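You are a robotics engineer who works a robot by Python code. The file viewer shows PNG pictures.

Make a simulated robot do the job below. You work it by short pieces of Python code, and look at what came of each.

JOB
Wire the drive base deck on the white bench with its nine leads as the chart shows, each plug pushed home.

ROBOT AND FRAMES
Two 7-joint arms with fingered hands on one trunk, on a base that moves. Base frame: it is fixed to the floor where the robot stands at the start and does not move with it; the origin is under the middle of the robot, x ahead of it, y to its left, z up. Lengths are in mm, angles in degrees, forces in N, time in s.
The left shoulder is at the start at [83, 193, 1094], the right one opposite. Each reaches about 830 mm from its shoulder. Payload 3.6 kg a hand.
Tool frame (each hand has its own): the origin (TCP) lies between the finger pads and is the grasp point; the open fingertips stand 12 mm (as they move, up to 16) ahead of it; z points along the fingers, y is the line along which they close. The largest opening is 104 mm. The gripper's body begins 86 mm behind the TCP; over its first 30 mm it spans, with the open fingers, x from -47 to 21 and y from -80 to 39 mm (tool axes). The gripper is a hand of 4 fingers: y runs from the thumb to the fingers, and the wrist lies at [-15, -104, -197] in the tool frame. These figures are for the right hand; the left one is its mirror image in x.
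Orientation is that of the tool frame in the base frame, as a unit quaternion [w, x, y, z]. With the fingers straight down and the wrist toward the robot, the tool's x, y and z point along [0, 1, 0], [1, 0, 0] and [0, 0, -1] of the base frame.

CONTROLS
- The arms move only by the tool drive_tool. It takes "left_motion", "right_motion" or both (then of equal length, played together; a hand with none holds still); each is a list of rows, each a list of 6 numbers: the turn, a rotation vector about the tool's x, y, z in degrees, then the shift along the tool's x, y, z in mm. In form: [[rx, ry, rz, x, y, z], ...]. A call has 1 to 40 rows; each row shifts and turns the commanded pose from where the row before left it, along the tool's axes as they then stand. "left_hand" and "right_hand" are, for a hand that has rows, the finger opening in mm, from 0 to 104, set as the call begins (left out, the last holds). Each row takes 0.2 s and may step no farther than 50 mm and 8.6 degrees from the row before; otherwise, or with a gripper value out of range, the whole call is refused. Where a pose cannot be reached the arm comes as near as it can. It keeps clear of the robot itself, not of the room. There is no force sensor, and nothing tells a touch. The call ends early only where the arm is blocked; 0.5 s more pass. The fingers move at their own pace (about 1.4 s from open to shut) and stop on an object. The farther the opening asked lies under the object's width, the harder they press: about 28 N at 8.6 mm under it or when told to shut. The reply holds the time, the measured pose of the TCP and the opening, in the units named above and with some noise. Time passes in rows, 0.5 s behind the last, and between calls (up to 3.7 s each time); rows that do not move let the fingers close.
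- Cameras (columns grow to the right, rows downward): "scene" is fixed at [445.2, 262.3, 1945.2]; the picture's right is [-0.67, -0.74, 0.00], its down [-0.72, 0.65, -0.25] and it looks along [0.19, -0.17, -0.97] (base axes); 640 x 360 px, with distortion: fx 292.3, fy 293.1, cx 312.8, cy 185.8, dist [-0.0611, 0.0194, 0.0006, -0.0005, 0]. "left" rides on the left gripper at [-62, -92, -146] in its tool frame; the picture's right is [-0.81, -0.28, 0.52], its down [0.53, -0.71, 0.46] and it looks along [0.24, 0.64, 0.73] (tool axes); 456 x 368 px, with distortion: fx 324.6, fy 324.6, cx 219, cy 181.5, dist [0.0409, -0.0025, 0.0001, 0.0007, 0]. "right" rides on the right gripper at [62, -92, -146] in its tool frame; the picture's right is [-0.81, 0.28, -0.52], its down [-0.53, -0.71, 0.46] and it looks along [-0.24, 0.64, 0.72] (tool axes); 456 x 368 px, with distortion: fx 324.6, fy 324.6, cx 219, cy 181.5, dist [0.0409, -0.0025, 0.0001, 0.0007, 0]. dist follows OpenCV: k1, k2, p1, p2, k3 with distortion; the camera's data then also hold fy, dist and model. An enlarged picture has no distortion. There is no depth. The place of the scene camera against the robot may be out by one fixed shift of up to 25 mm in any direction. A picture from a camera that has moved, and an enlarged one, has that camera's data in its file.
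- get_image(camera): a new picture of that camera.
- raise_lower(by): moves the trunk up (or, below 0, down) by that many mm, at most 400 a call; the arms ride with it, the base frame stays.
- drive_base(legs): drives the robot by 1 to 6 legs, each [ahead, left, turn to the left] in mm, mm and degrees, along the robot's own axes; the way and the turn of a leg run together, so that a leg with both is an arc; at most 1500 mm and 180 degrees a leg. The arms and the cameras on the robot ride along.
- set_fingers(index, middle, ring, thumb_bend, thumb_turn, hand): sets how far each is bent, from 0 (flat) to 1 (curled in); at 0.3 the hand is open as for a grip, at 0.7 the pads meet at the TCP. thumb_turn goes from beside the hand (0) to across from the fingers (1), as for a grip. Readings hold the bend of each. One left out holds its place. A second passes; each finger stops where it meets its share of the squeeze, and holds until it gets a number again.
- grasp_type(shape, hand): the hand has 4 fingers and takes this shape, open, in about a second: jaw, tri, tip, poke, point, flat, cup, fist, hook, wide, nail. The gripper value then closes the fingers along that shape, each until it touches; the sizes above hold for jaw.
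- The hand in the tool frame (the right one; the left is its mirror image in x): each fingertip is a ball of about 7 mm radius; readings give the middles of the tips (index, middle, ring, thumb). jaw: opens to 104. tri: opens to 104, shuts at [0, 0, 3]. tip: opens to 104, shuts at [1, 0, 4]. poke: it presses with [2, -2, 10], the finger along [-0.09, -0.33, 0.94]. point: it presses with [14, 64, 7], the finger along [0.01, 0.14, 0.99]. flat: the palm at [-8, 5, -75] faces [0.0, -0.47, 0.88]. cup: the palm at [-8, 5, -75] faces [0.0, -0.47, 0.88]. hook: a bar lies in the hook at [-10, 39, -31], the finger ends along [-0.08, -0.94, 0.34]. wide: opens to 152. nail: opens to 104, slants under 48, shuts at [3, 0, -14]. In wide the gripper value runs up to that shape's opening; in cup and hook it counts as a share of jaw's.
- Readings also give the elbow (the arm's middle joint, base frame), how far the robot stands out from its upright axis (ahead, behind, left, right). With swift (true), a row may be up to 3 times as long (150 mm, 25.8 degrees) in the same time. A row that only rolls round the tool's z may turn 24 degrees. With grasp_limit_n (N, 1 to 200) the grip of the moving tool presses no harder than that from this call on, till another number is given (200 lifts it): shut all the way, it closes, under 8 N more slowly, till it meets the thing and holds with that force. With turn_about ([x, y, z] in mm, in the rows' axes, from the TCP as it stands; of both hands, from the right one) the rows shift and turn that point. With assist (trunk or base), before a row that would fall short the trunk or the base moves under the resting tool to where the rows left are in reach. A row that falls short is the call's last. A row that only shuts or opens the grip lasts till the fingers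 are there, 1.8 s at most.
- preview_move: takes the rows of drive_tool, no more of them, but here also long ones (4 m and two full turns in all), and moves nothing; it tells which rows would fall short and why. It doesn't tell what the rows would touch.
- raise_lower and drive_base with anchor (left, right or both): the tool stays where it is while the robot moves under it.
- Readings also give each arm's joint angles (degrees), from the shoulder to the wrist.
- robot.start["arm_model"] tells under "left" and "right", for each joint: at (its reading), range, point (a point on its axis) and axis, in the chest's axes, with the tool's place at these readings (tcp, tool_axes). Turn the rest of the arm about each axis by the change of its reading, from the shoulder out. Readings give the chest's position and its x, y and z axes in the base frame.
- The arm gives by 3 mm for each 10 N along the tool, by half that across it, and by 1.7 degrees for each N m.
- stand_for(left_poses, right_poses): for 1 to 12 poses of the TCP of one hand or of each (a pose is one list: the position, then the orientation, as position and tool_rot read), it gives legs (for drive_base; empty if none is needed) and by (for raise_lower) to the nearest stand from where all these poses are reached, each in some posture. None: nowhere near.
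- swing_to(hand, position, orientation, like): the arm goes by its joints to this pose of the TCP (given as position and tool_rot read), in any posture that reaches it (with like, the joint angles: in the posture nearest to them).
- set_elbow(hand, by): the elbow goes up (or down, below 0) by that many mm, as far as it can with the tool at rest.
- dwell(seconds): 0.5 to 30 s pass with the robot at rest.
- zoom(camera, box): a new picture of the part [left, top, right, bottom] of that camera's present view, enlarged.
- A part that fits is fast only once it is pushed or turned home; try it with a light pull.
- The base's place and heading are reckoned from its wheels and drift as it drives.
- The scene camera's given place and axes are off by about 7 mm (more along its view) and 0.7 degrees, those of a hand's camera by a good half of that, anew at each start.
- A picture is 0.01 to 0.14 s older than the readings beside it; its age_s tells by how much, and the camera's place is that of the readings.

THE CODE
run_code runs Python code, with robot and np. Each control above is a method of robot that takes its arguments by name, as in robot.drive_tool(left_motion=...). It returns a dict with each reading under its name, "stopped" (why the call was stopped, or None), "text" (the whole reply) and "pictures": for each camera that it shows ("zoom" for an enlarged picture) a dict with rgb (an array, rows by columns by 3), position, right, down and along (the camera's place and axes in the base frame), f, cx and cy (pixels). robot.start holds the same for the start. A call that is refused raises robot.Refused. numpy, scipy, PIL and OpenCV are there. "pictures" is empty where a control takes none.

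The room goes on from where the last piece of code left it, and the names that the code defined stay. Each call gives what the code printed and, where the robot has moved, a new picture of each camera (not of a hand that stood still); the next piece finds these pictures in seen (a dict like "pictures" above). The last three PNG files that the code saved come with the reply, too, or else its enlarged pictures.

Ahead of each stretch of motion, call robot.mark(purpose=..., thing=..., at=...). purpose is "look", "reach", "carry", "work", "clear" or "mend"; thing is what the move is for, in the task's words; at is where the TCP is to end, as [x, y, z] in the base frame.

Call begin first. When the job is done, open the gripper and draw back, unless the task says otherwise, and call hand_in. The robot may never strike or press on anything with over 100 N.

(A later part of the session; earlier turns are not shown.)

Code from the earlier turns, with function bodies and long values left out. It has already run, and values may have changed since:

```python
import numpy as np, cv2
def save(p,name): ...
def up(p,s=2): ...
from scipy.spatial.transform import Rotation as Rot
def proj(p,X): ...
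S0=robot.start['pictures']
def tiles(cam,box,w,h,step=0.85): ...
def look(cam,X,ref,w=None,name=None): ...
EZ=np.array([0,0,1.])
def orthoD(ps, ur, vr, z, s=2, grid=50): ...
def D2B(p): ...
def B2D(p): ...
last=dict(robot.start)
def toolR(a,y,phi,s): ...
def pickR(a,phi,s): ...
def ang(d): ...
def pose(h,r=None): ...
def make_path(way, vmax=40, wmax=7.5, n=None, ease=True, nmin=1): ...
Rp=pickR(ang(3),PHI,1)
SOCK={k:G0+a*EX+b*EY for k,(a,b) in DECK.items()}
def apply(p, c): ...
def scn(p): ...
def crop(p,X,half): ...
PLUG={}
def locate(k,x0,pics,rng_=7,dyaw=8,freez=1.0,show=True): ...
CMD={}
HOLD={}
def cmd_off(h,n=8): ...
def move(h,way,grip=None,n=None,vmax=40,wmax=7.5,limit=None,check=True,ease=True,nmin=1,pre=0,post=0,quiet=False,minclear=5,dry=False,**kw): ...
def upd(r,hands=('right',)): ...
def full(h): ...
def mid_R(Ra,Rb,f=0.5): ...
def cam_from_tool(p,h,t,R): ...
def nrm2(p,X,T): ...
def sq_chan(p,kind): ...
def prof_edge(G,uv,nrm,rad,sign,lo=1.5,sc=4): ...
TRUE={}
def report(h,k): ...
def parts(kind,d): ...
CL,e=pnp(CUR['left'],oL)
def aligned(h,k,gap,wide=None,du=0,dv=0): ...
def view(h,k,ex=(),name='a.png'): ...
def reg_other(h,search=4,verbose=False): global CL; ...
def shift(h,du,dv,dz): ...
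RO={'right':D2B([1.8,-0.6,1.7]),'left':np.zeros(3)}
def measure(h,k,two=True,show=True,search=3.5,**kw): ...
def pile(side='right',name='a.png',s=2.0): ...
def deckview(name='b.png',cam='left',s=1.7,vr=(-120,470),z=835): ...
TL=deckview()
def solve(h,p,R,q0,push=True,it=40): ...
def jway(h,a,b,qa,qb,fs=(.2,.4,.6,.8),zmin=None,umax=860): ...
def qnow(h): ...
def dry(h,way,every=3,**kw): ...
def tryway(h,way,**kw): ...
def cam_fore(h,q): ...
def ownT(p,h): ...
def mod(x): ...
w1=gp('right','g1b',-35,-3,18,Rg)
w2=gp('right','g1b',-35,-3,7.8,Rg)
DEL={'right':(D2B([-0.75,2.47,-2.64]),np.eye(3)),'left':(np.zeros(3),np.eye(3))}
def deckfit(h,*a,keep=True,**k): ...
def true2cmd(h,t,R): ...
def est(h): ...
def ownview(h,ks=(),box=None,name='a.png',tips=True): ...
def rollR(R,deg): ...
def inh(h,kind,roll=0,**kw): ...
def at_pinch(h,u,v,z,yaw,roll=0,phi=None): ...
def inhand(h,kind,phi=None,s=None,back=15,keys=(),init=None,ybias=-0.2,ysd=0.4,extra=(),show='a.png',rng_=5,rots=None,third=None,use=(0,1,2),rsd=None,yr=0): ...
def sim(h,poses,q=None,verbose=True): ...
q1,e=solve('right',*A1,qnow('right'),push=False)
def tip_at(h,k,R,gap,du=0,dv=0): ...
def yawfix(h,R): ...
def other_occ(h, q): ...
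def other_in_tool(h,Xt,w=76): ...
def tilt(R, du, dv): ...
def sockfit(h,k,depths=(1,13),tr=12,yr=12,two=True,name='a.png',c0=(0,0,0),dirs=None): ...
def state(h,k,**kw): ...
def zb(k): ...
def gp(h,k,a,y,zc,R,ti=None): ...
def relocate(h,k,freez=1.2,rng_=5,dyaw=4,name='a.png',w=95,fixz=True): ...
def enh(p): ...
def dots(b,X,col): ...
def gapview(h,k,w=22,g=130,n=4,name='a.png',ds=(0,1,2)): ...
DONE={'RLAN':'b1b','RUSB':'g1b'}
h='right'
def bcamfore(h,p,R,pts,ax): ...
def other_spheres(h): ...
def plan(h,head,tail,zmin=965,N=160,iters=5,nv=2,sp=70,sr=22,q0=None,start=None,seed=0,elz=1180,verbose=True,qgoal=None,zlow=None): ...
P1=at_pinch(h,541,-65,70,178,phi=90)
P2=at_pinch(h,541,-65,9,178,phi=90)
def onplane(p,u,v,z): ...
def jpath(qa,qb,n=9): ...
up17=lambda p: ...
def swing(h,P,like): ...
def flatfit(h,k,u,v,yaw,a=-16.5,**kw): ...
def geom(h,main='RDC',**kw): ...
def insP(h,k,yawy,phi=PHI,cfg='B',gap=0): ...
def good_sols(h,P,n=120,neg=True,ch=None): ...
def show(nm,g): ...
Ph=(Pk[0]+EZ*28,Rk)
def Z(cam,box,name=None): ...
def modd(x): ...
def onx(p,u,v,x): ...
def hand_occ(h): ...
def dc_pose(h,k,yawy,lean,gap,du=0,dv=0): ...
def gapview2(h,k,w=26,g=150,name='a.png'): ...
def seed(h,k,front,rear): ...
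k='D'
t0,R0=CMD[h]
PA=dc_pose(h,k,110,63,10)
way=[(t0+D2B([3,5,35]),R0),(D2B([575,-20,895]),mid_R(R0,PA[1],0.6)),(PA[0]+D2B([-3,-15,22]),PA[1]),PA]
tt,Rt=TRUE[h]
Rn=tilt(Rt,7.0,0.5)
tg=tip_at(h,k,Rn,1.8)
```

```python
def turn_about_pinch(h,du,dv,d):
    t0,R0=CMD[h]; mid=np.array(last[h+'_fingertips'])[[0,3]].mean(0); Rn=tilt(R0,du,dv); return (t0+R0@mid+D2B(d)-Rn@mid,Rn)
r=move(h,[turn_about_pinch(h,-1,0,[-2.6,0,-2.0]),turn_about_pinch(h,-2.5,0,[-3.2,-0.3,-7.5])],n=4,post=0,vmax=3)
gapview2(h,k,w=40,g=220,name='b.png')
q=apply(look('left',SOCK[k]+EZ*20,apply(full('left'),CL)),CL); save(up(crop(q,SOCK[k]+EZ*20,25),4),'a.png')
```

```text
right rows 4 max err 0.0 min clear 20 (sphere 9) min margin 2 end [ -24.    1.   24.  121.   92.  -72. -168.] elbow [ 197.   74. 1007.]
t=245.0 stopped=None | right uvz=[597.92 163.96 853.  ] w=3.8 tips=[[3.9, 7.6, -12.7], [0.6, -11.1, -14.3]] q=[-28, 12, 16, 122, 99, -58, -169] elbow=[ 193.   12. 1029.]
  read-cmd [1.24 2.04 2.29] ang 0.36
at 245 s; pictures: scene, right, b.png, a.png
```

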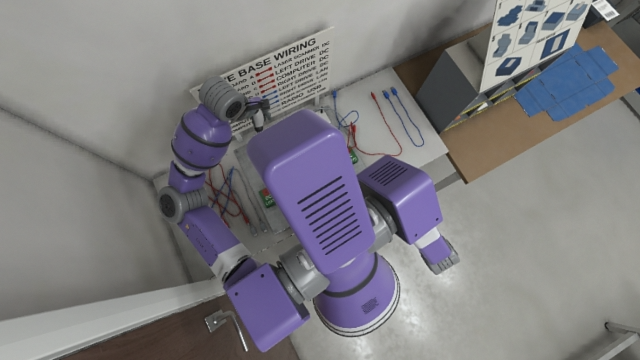

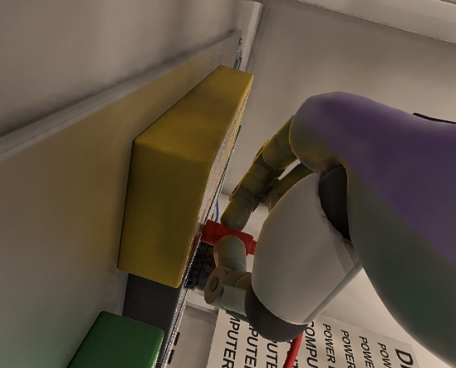

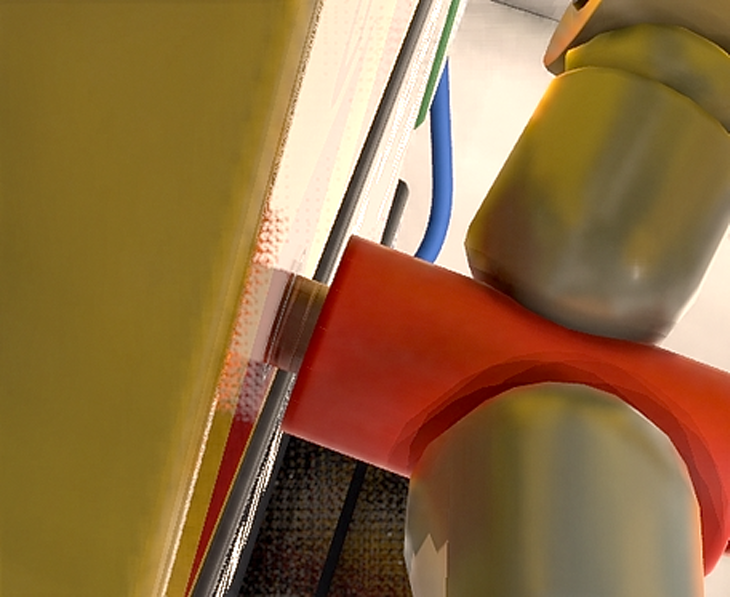

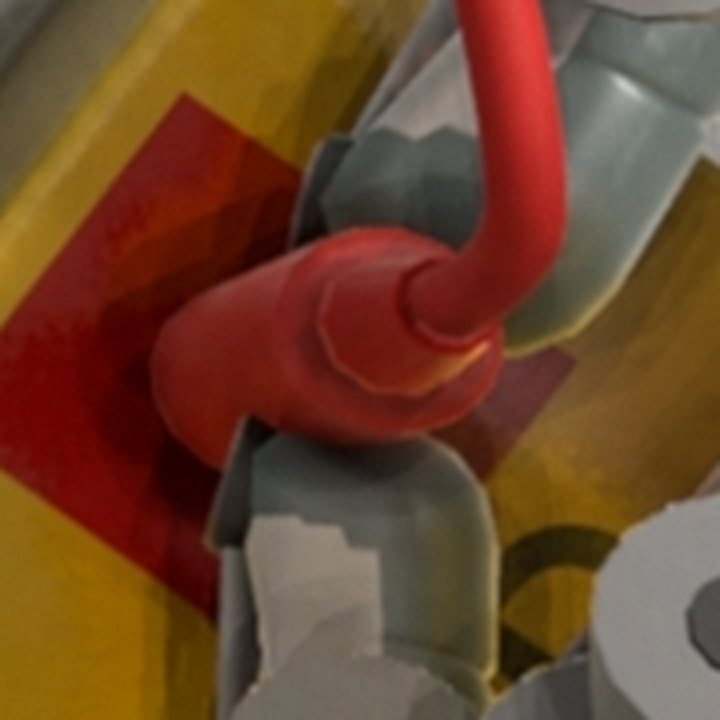

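```python
import inspect
h='right'; k='D'
print(B2D(CMD[h][0]), B2D(pose(h)[0]), last['right_joint angles'])
robot.mark(purpose='work',thing='red lead plug into D',at=list(map(float,shift(h,0,-0.5,-5)[0])))
move(h,[shift(h,0,-0.5,-5)],n=3,vmax=3)
gapview2(h,k,w=34,g=220)
```

```text
[596.68 161.92 850.71] [597.92 163.96 853.  ] [-28.3, 12.5, 16.4, 121.9, 98.8, -58.0, -169.3]
right rows 3 max err 0.0 min clear 15 (sphere 9) min margin 3 end [ -24.    1.   24.  120.   92.  -71. -169.] elbow [ 198.   72. 1007.]
t=245.7 stopped=None | right uvz=[596.96 162.48 850.2 ] w=3.9 tips=[[3.9, 7.6, -12.7], [0.6, -11.1, -14.3]] q=[-28, 12, 16, 121, 99, -58, -170] elbow=[ 194.   14. 1026.]
  read-cmd [0.28 1.06 4.49] ang 0.41
at 246 s; pictures: scene, a.png
```

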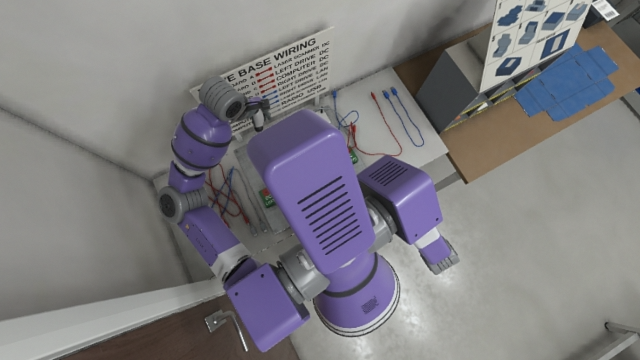

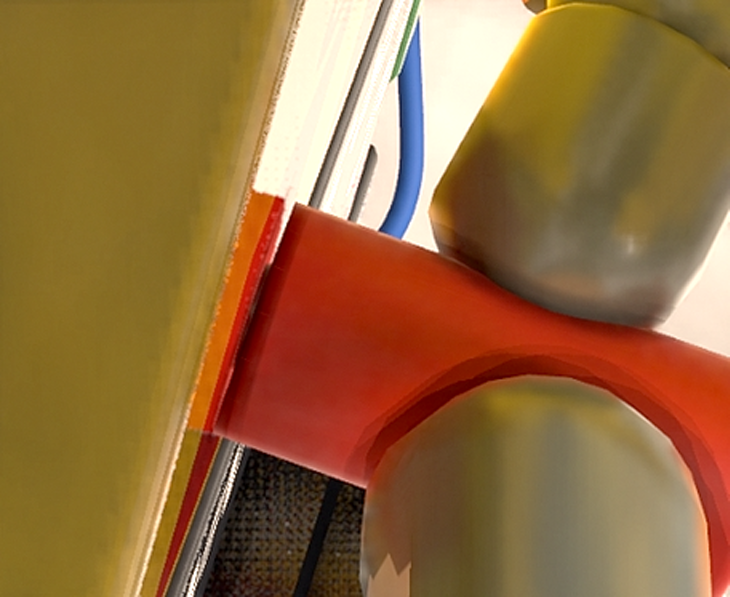

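```python
t,R=pose(h); ref=cam_from_tool(full(h),h,t+RO[h],R); print(B2D(ref['position']), proj(ref,SOCK['D']))
u,v=proj(ref,SOCK['D'])
im=np.mean([Z(h,[u-30,v-24,u+30,v+24])['rgb'].astype(float) for i in range(4)],0)
save(cv2.resize(np.clip((im/200)**0.8*255,0,255).astype(np.uint8),None,fx=2.2,fy=2.2,interpolation=cv2.INTER_CUBIC),'a.png')
print(cmd_off(h).mean(0))
```

```text
[481.54  20.06 845.86] [204.16 224.88]
[-1.05 -1.12 -5.03]
at 246 s; pictures: scene, a.png
```

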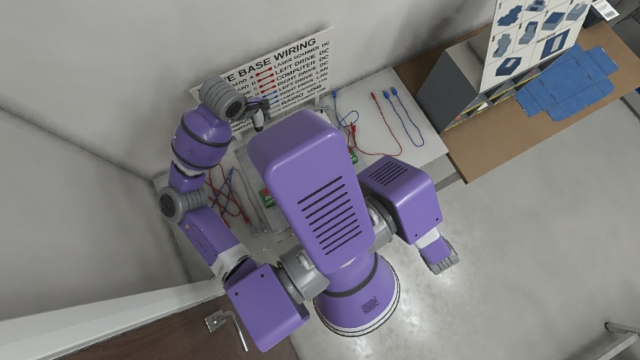

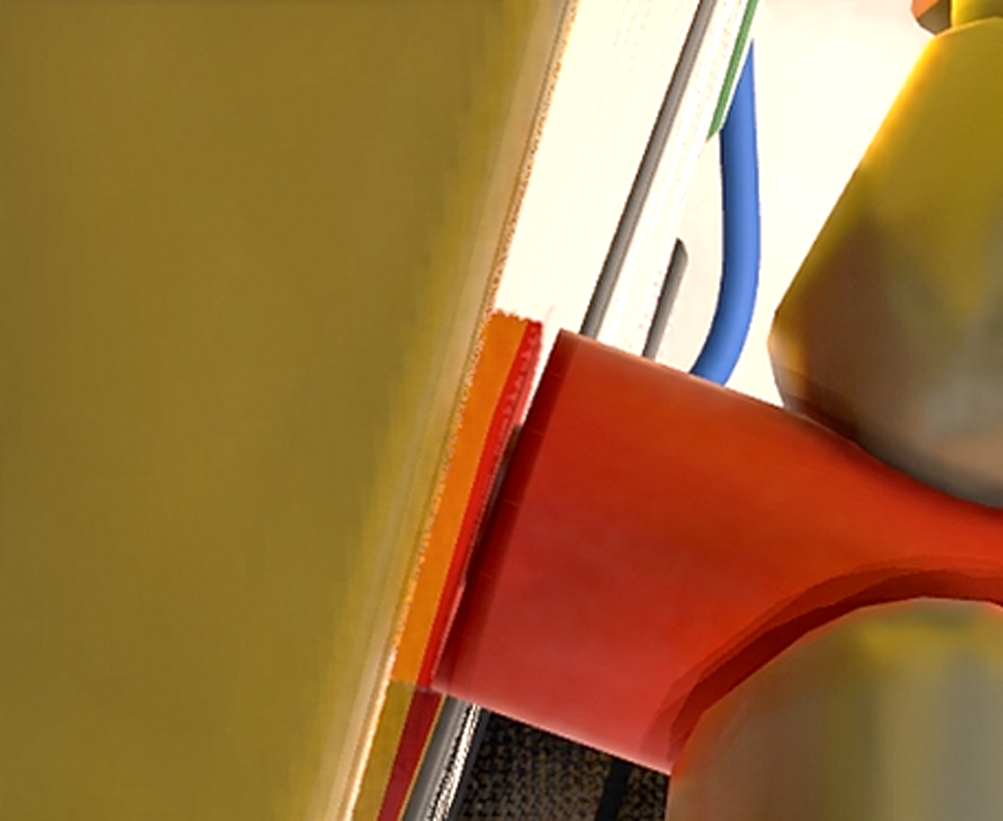

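```python
y=B2D(ang(110))
move(h,[shift(h,y[0]*1.3,y[1]*1.3,-1.5)],n=2,vmax=3)
def gv3(h,k,w=30,g=200,n=3,s=1.6,name='a.png',dz=0):
    t,R=pose(h); ref=cam_from_tool(full(h),h,t+RO[h],R); u,v=proj(ref,SOCK[k]+EZ*dz)
    im=np.mean([Z(h,[u-w,v-w*.8,u+w,v+w*.8])['rgb'].astype(float) for i in range(n)],0)
    save(cv2.resize(np.clip((im/g)**0.8*255,0,255).astype(np.uint8),None,fx=s,fy=s,interpolation=cv2.INTER_CUBIC),name)
gv3(h,'D',s=2.2)
```

```text
right rows 2 max err 0.0 min clear 14 (sphere 9) min margin 3 end [ -24.    1.   23.  120.   92.  -71. -169.] elbow [ 198.   72. 1007.]
t=246.3 stopped=None | right uvz=[595.64 163.59 848.3 ] w=4.0 tips=[[3.9, 7.6, -12.7], [1.5, -11.0, -15.5]] q=[-28, 12, 16, 121, 99, -58, -170] elbow=[ 194.   14. 1026.]
  read-cmd [-0.59  0.94  4.09] ang 0.40
at 246 s; pictures: scene, a.png
```

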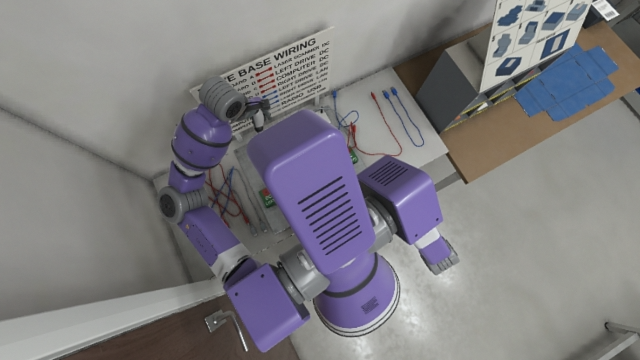

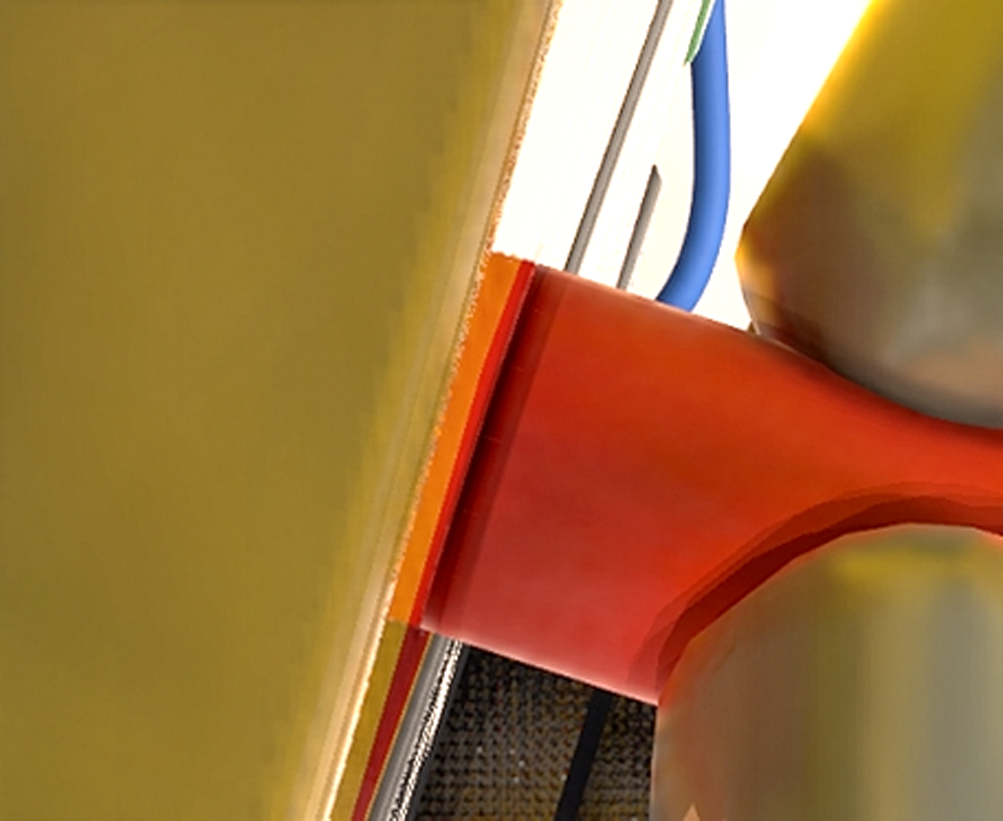

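```python
robot.mark(purpose='work',thing='red lead plug in D (light pull)',at=list(map(float,shift(h,0,0,9)[0])))
move(h,[shift(h,0,0,9)],n=3,vmax=5)
print(cmd_off(h).mean(0))
gv3(h,'D',s=2.2)
```

```text
right rows 3 max err 0.0 min clear 17 (sphere 9) min margin 3 end [ -25.    2.   23.  122.   93.  -70. -168.] elbow [ 195.   66. 1011.]
t=247.3 stopped=None | right uvz=[596.37 162.74 851.  ] w=3.3 tips=[[3.9, 7.6, -12.7], [2.4, -12.1, -15.3]] q=[-28, 12, 16, 122, 99, -58, -170] elbow=[ 192.   17. 1030.]
  read-cmd [ 0.14  0.1  -2.21] ang 0.37
[-0.47 -0.24  1.9 ]
at 247 s; pictures: scene, a.png
```

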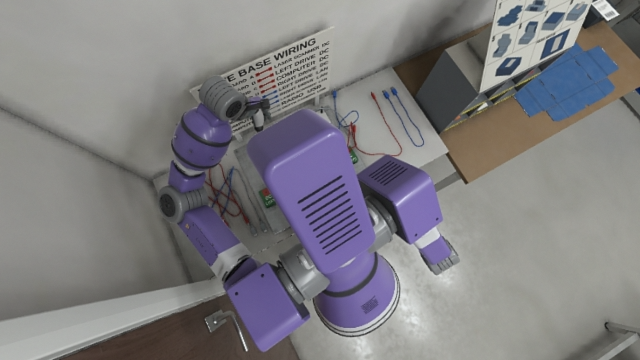

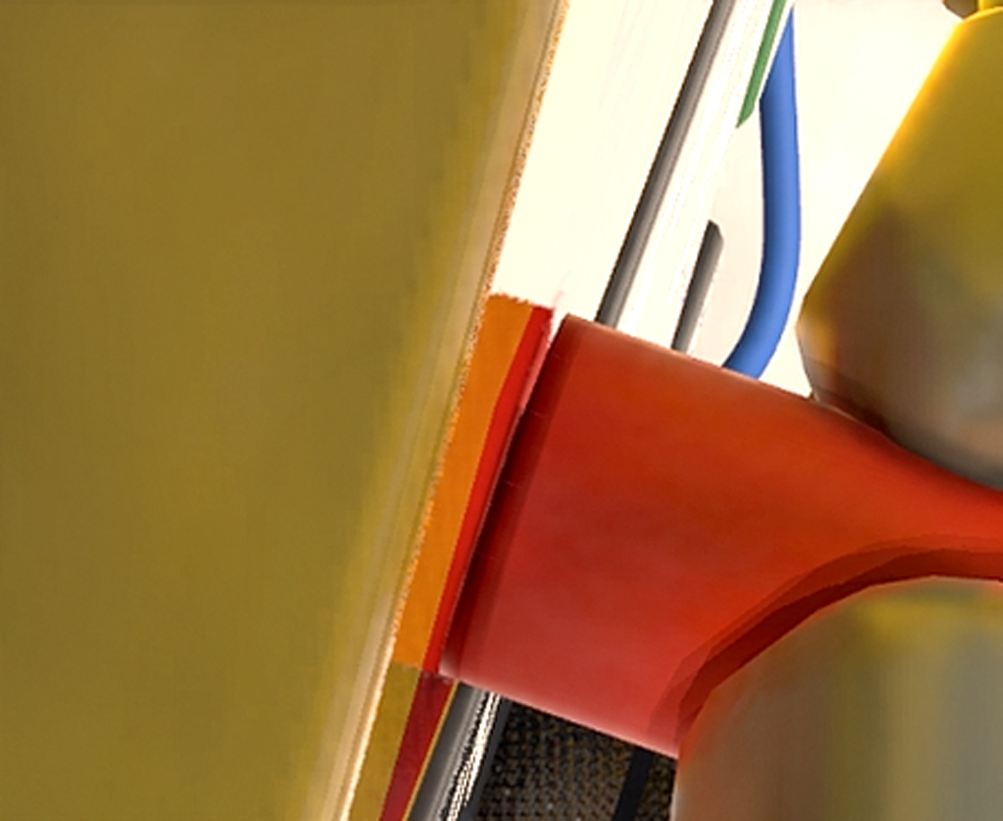

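```python
y=B2D(ang(110))
move(h,[shift(h,y[0]*0.7,y[1]*0.7,-6)],n=2,vmax=5)
gv3(h,'D',s=1.4,name='b.png')
robot.mark(purpose='clear',thing='red lead plug in D',at=list(map(float,CMD[h][0]-CMD[h][1][:,2]*35+EZ*10)))
move(h,[shift(h,0,0,2)],grip=24,n=3,vmax=5)
gv3(h,'D',s=1.4,name='a.png')
```

```text
right rows 2 max err 0.0 min clear 17 (sphere 9) min margin 3 end [ -25.    3.   22.  121.   93.  -69. -169.] elbow [ 195.   64. 1010.]
t=248.0 stopped=None | right uvz=[596.56 163.62 850.5 ] w=3.8 tips=[[3.9, 7.6, -12.7], [-0.1, -10.9, -15.4]] q=[-28, 12, 16, 121, 99, -58, -170] elbow=[ 190.   16. 1029.]
  read-cmd [0.57 0.32 3.29] ang 0.52
right rows 3 max err 0.0 min clear 18 (sphere 9) min margin 3 end [ -25.    2.   23.  121.   93.  -69. -168.] elbow [ 195.   65. 1009.]
t=249.8 stopped=None | right uvz=[596.24 164.05 848.4 ] w=24.1 tips=[[1.5, 19.7, -14.0], [2.4, -20.1, -15.5]] q=[-28, 12, 16, 121, 99, -58, -170] elbow=[ 190.   16. 1029.]
  read-cmd [ 0.25  0.75 -0.81] ang 0.51
at 250 s; pictures: scene, right, b.png, a.png
```

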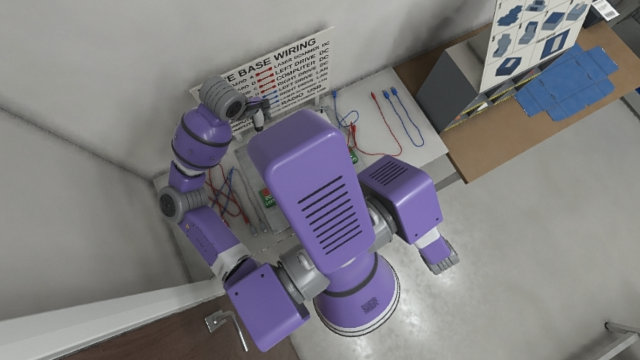

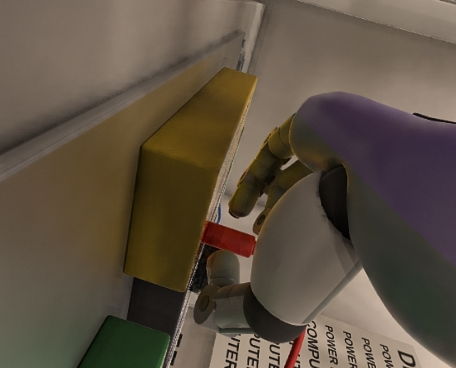

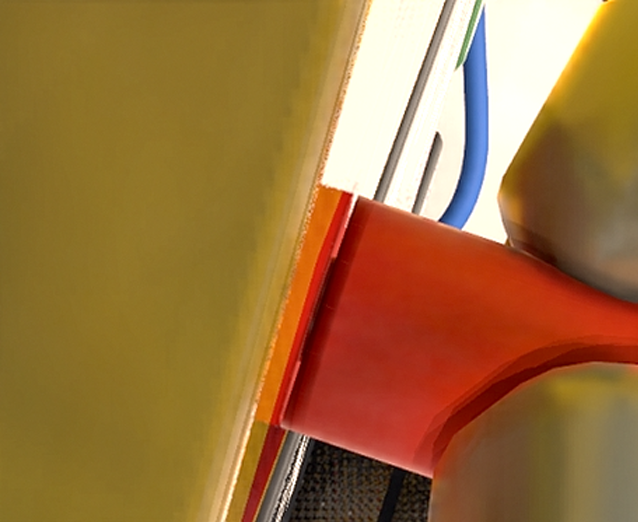

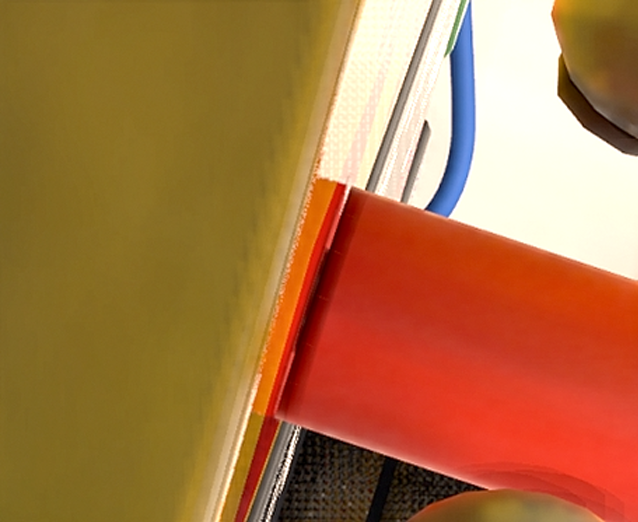

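```python
HOLD[h]=None; DONE['D']='r2b'
T=pile('right')
save(cv2.resize(full('left')['rgb'],None,fx=2,fy=2,interpolation=cv2.INTER_CUBIC),'b.png')
```

```text
at 250 s; pictures: a.png, b.png
```

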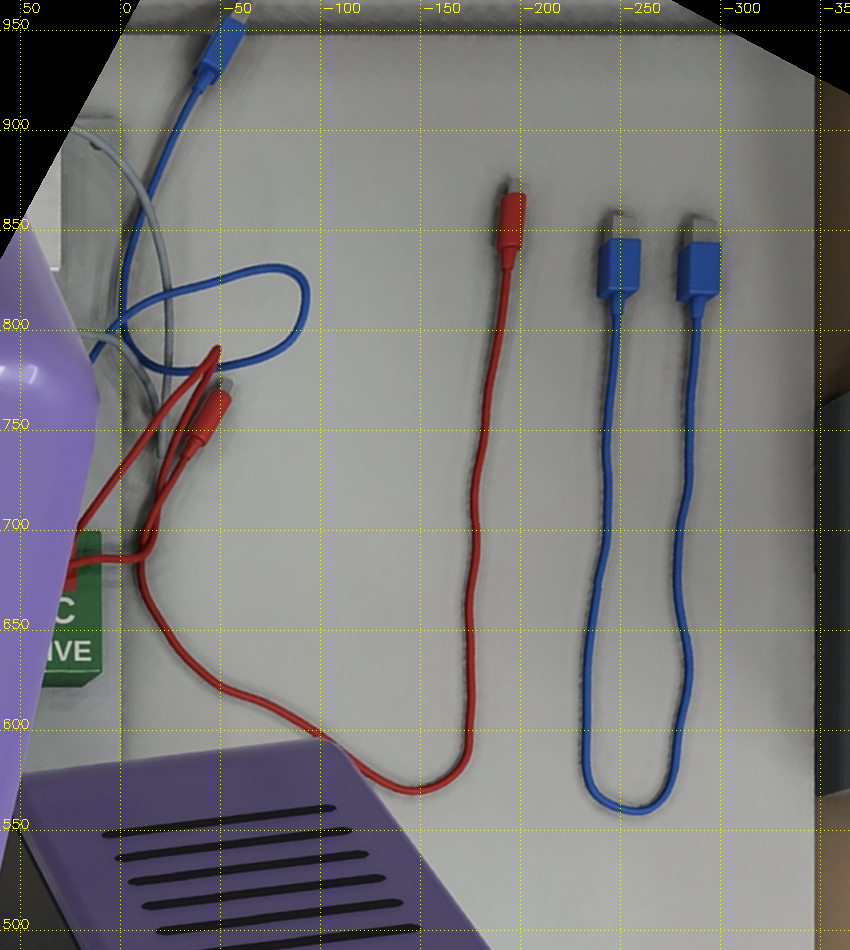

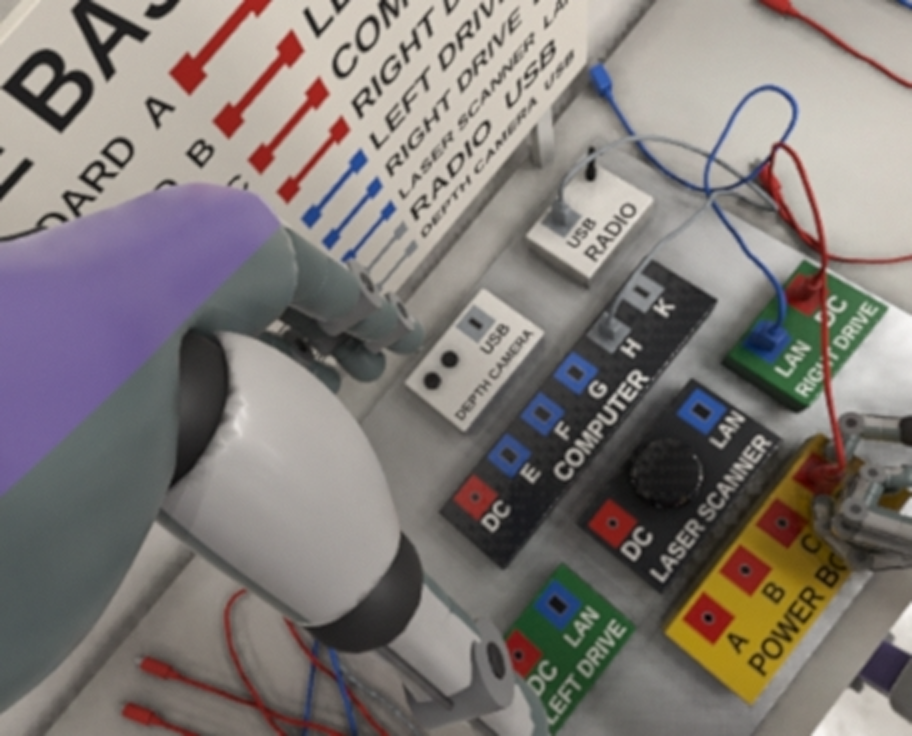

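```python
T=pile('left',s=2.4)
p=Z('left',[0,230,228,368]); save(cv2.resize(p['rgb'],None,fx=2,fy=2,interpolation=cv2.INTER_CUBIC),'b.png')
import os; print(sorted(os.listdir('/workdir/runs/start0'))[-30:])
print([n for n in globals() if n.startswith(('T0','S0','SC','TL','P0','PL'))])
```

```text
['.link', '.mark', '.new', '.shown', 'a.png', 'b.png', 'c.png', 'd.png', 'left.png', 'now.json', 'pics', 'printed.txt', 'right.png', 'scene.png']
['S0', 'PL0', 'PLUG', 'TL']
at 250 s; pictures: a.png, b.png
```

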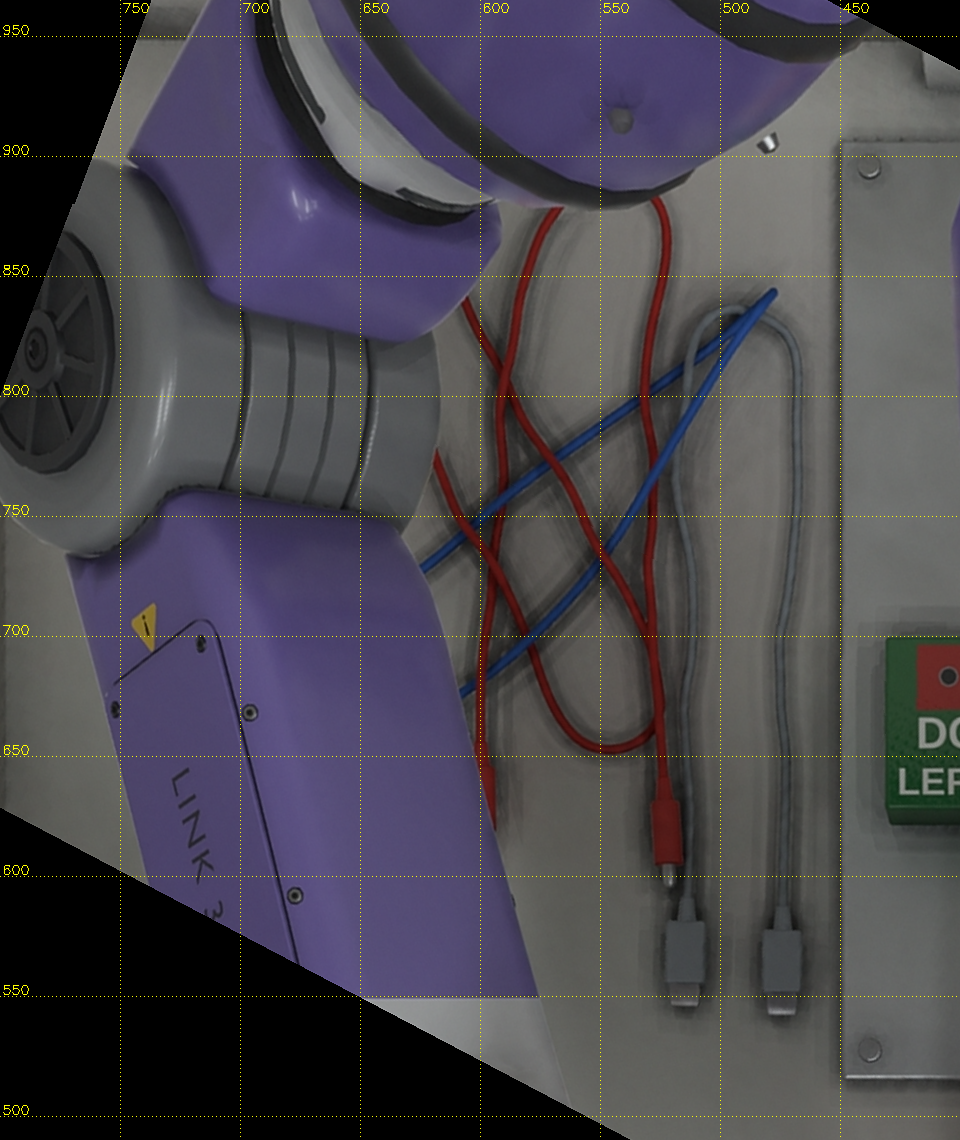

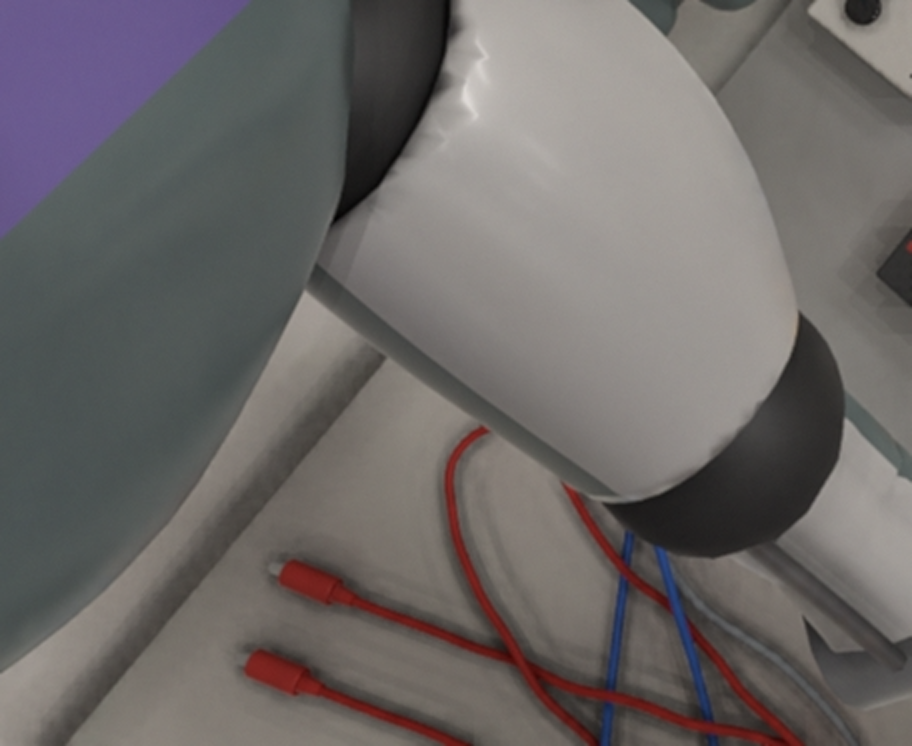

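```python
print(type(TL),len(TL), type(S0))
try:
    save(orthoD([scn(p) for p in TL],(520,950),(440,730),803,3.0),'a.png')
except Exception as e: print(e)
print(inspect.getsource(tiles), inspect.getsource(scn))
```

```text
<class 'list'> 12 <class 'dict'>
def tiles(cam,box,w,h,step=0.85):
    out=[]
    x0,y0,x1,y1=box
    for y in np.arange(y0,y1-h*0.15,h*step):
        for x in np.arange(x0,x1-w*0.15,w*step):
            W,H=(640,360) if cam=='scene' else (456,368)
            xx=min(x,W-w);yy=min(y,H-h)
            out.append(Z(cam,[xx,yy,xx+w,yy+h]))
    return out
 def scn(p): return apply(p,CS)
at 250 s; pictures: a.png
```

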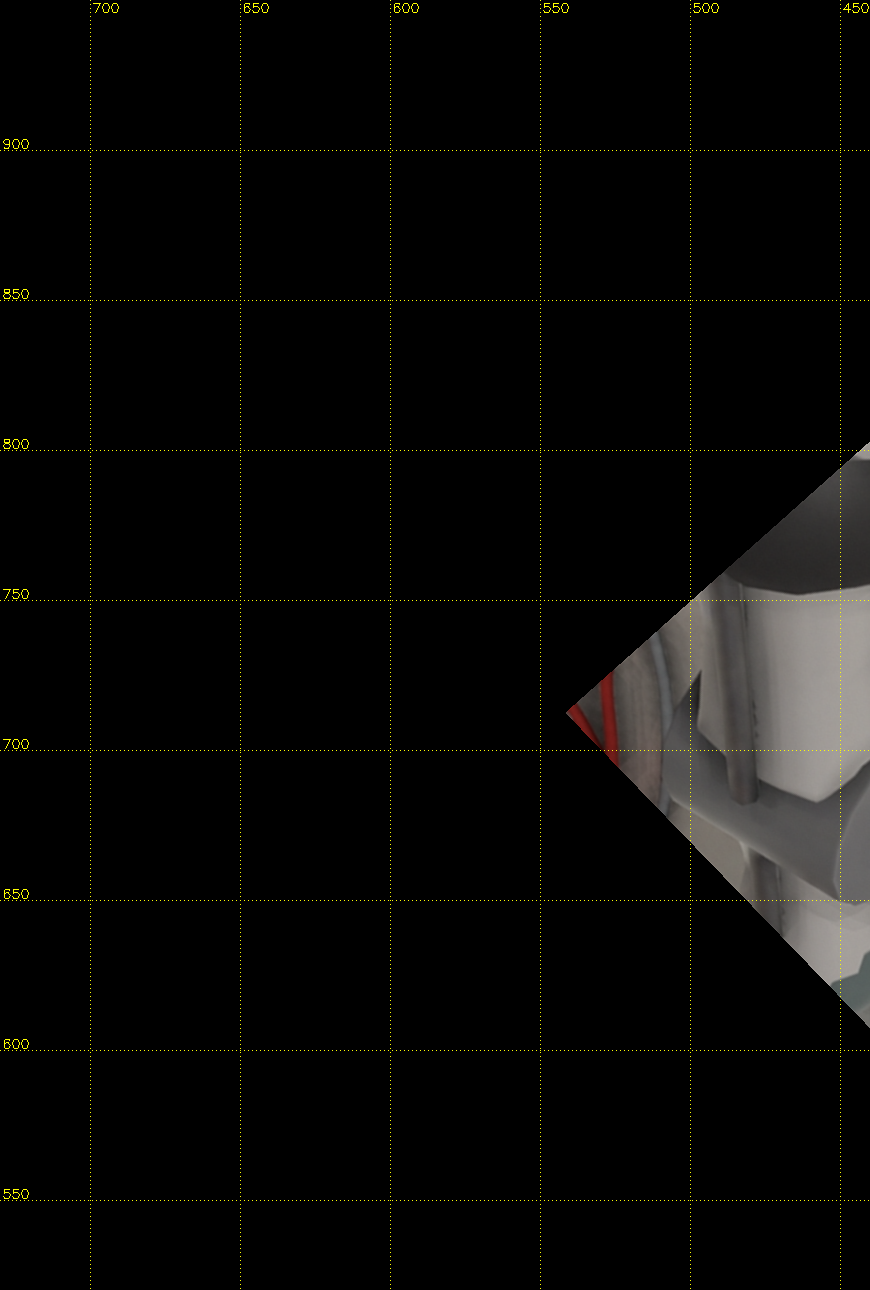

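```python
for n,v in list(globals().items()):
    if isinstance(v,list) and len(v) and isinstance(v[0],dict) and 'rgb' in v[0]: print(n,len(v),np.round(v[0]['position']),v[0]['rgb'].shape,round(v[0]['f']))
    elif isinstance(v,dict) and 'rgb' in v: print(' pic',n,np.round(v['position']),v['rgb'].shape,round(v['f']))
print(len(os.listdir('/workdir/runs/start0/pics')), sorted(os.listdir('/workdir/runs/start0/pics'))[:12])
acc=[]
for i in range(4):
    T=[scn(p) for p in tiles('scene',[190,165,270,225],80,45)]
    acc.append(orthoD(T,(630,860),(455,630),803,5,grid=500).astype(float))
save(np.clip((np.mean(acc,0)/150)**0.8*255,0,255).astype(np.uint8),'a.png')
```

```text
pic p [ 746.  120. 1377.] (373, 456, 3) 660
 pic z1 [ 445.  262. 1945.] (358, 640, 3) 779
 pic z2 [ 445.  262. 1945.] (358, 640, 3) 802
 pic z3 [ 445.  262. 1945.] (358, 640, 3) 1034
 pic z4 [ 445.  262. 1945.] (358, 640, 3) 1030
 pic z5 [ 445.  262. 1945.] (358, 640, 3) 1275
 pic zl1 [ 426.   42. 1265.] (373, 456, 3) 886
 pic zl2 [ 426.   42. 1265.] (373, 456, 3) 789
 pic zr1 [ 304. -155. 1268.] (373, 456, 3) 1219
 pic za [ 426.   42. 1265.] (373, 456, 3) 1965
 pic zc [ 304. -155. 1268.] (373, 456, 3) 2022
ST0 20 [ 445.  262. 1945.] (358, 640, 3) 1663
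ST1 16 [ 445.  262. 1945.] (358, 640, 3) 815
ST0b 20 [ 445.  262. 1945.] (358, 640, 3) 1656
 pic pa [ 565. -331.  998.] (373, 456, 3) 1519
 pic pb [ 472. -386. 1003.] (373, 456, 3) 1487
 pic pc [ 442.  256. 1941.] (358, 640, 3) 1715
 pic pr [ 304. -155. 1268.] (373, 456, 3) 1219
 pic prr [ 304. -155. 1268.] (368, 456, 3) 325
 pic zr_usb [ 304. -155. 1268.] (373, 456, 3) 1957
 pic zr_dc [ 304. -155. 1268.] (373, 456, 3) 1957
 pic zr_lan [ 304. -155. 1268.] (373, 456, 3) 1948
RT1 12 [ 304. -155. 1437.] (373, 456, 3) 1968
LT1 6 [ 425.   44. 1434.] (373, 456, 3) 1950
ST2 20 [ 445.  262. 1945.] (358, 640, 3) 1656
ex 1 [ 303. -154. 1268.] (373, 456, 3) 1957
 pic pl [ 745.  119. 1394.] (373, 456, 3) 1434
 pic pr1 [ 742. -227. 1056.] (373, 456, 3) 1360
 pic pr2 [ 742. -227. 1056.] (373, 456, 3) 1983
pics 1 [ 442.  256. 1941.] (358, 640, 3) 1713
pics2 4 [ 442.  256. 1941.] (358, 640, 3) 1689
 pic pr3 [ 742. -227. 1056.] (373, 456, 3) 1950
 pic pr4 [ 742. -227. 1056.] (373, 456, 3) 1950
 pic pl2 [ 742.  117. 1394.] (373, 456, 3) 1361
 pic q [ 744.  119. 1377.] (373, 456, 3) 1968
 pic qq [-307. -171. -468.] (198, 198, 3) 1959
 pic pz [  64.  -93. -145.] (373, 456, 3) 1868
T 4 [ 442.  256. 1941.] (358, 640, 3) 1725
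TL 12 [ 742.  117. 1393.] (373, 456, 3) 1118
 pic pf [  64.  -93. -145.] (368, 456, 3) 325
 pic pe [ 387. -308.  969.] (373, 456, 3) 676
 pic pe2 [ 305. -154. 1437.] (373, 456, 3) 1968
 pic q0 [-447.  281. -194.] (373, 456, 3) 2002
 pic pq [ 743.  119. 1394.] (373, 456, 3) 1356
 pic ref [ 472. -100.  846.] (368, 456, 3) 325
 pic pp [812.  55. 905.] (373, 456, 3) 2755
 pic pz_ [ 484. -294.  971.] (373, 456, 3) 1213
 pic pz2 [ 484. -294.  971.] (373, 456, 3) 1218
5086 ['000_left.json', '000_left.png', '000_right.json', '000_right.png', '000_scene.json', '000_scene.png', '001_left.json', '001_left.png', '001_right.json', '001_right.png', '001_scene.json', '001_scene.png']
at 250 s; pictures: a.png
```

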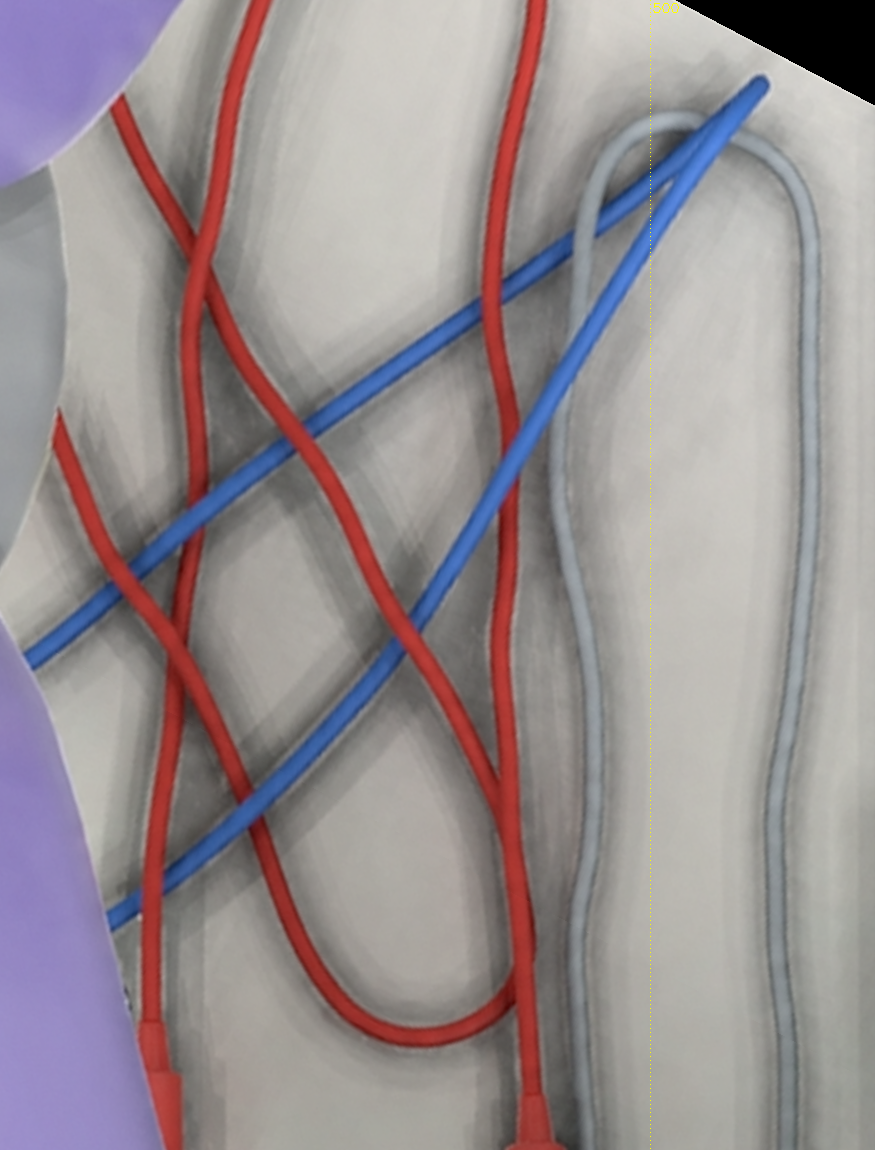

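```python
reg_other('right')
pl=apply(full('left'),CL); u,v=proj(pl,D2B([735,-5,840])); print(u,v)
box=[min(u-50,356),max(v-55,0),min(u+50,456),max(v-55,0)+110]
ims=[Z('left',box) for i in range(3)]; PLz=apply(ims[0],CL); PLz['rgb']=np.mean([i['rgb'] for i in ims],0).astype(np.uint8)
ps=scn(full('scene')); u,v=proj(ps,D2B([735,-5,840]))
ims=[Z('scene',[u-35,v-25,u+35,v+25]) for i in range(3)]; PSz=scn(ims[0]); PSz['rgb']=np.mean([i['rgb'] for i in ims],0).astype(np.uint8)
print(PLz['rgb'].shape,PSz['rgb'].shape)
save(cv2.resize(PLz['rgb'],None,fx=2,fy=2,interpolation=cv2.INTER_CUBIC),'a.png'); save(cv2.resize(PSz['rgb'],None,fx=2,fy=2,interpolation=cv2.INTER_CUBIC),'b.png')
import time
```

```text
385.9657719607884 102.45803455416728
(373, 456, 3) (358, 640, 3)
at 250 s; pictures: a.png, b.png
```

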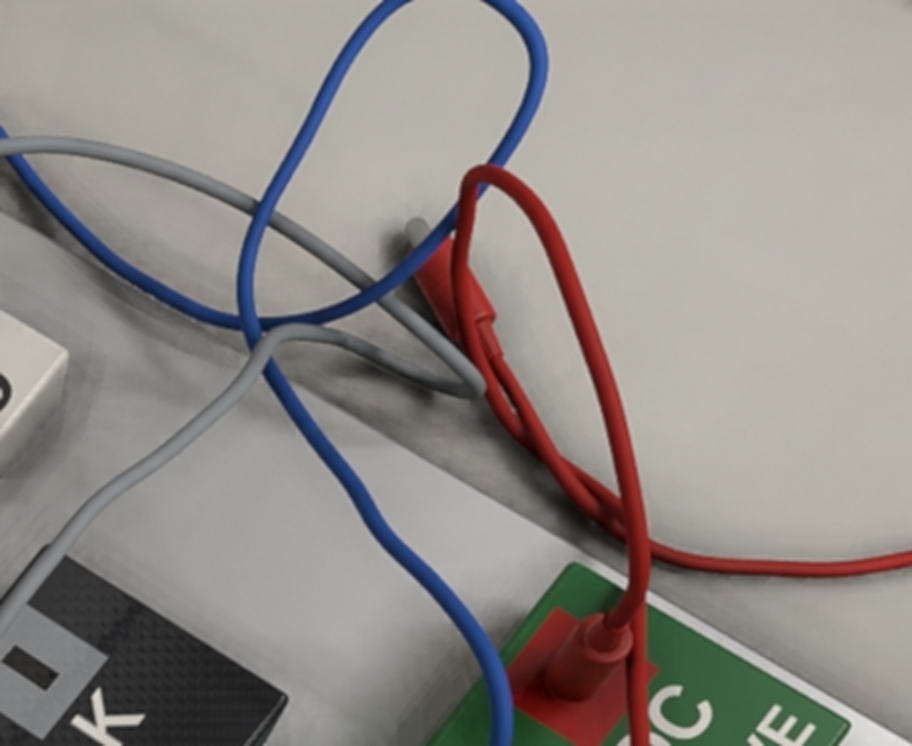

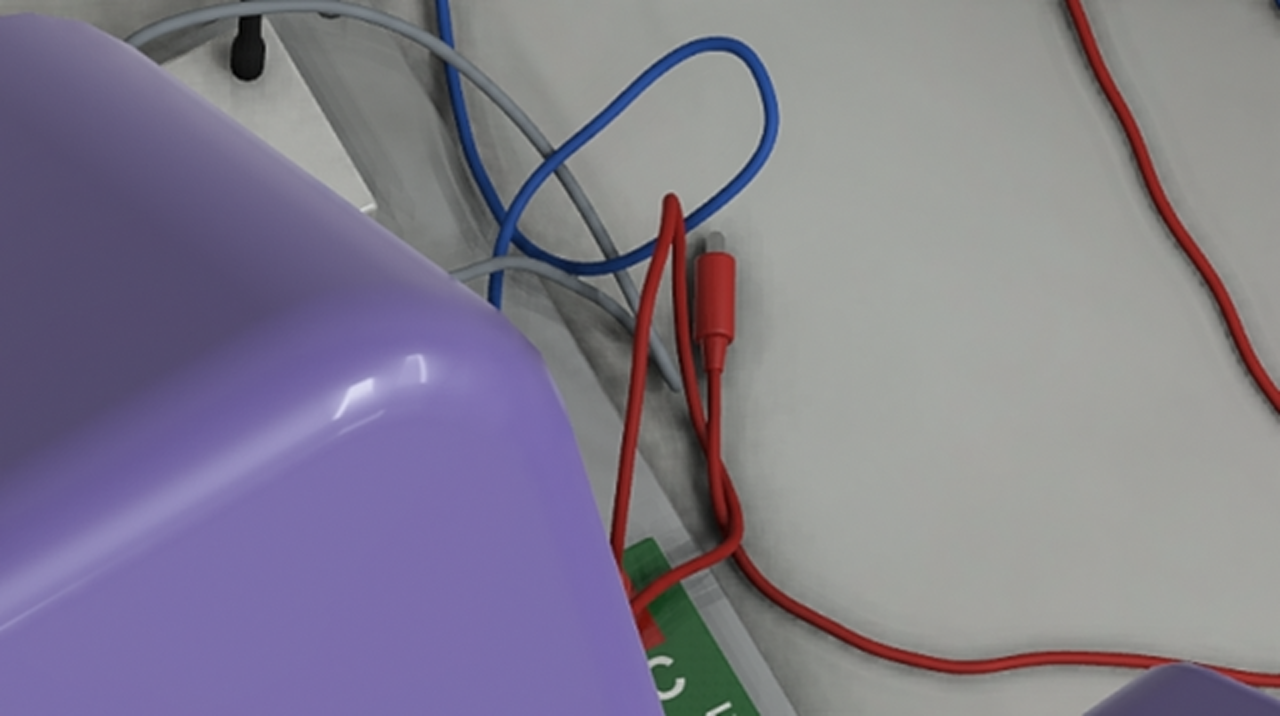

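```python
h='right'
T=pile('right',name='c.png'); ims=locate('b2a',[845,-250,-3],T)+locate('b2b',[843,-289,-2],T)
print(PLUG['b2a'],PLUG['b2b'])
DEL[h]=(D2B([1.5,1,0]),DEL[h][1]); print(Rot.from_matrix(DEL[h][1]).as_rotvec()*57.3)
Rp=pickR(ang(PLUG['b2a'][3]),55,1)
Pg=gp(h,'b2a',-15.5,0,8,Rp); Ph=(Pg[0]+EZ*75,Pg[1])
t0,R0=CMD[h]; P1=(t0-R0[:,2]*38+EZ*4,R0); P2=(t0-R0[:,2]*55+EZ*95,tilt(R0,-12,0))
Rm=toolR(-EZ,ang(10),10,1); Pm=(D2B([640,-30,1030]),Rm)
show('pick',good_sols(h,Pg))
w1=plan(h,[P1,P2],[Pm],nv=1,zmin=975)
q1=sim(h,make_path([CMD[h]]+w1))[-1][0]
w2=plan(h,[],[Ph],nv=1,zmin=960,start=Pm,q0=q1)
way=w1+w2; dry(h,way)
```

```text
b2a [ 842.12 -247.97  806.48   -2.6 ] score 0.10 0.75
Traceback (most recent call last):
  File "code234", line 2, in <module>
    T=pile('right',name='c.png'); ims=locate('b2a',[845,-250,-3],T)+locate('b2b',[843,-289,-2],T)
                                      ~~~~~~^^^^^^^^^^^^^^^^^^^^^^^
  File "code31", line 33, in locate
    return [cv2.resize(draw(crop(p,D2B(x[:3])-ang(x[3])*10,32),mod(x),s=4),(300,300)) for p in pics]
                       ~~~~^^^^^^^^^^^^^^^^^^^^^^^^^^^^^^^^^^^^^^^^^^^^^^^
  File "code28", line 80, in draw
    im=up(p,s).copy()
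       ~~^^^^^
  File "code4", line 4, in up
    return cv2.resize(a,None,fx=s,fy=s,interpolation=cv2.INTER_CUBIC)
           ~~~~~~~~~~^^^^^^^^^^^^^^^^^^^^^^^^^^^^^^^^^^^^^^^^^^^^^^^^
cv2.error: OpenCV(4.12.0) /io/opencv/modules/imgproc/src/resize.cpp:4208: error: (-215:Assertion failed) !ssize.empty() in function 'resize'
at 250 s; pictures: c.png
```

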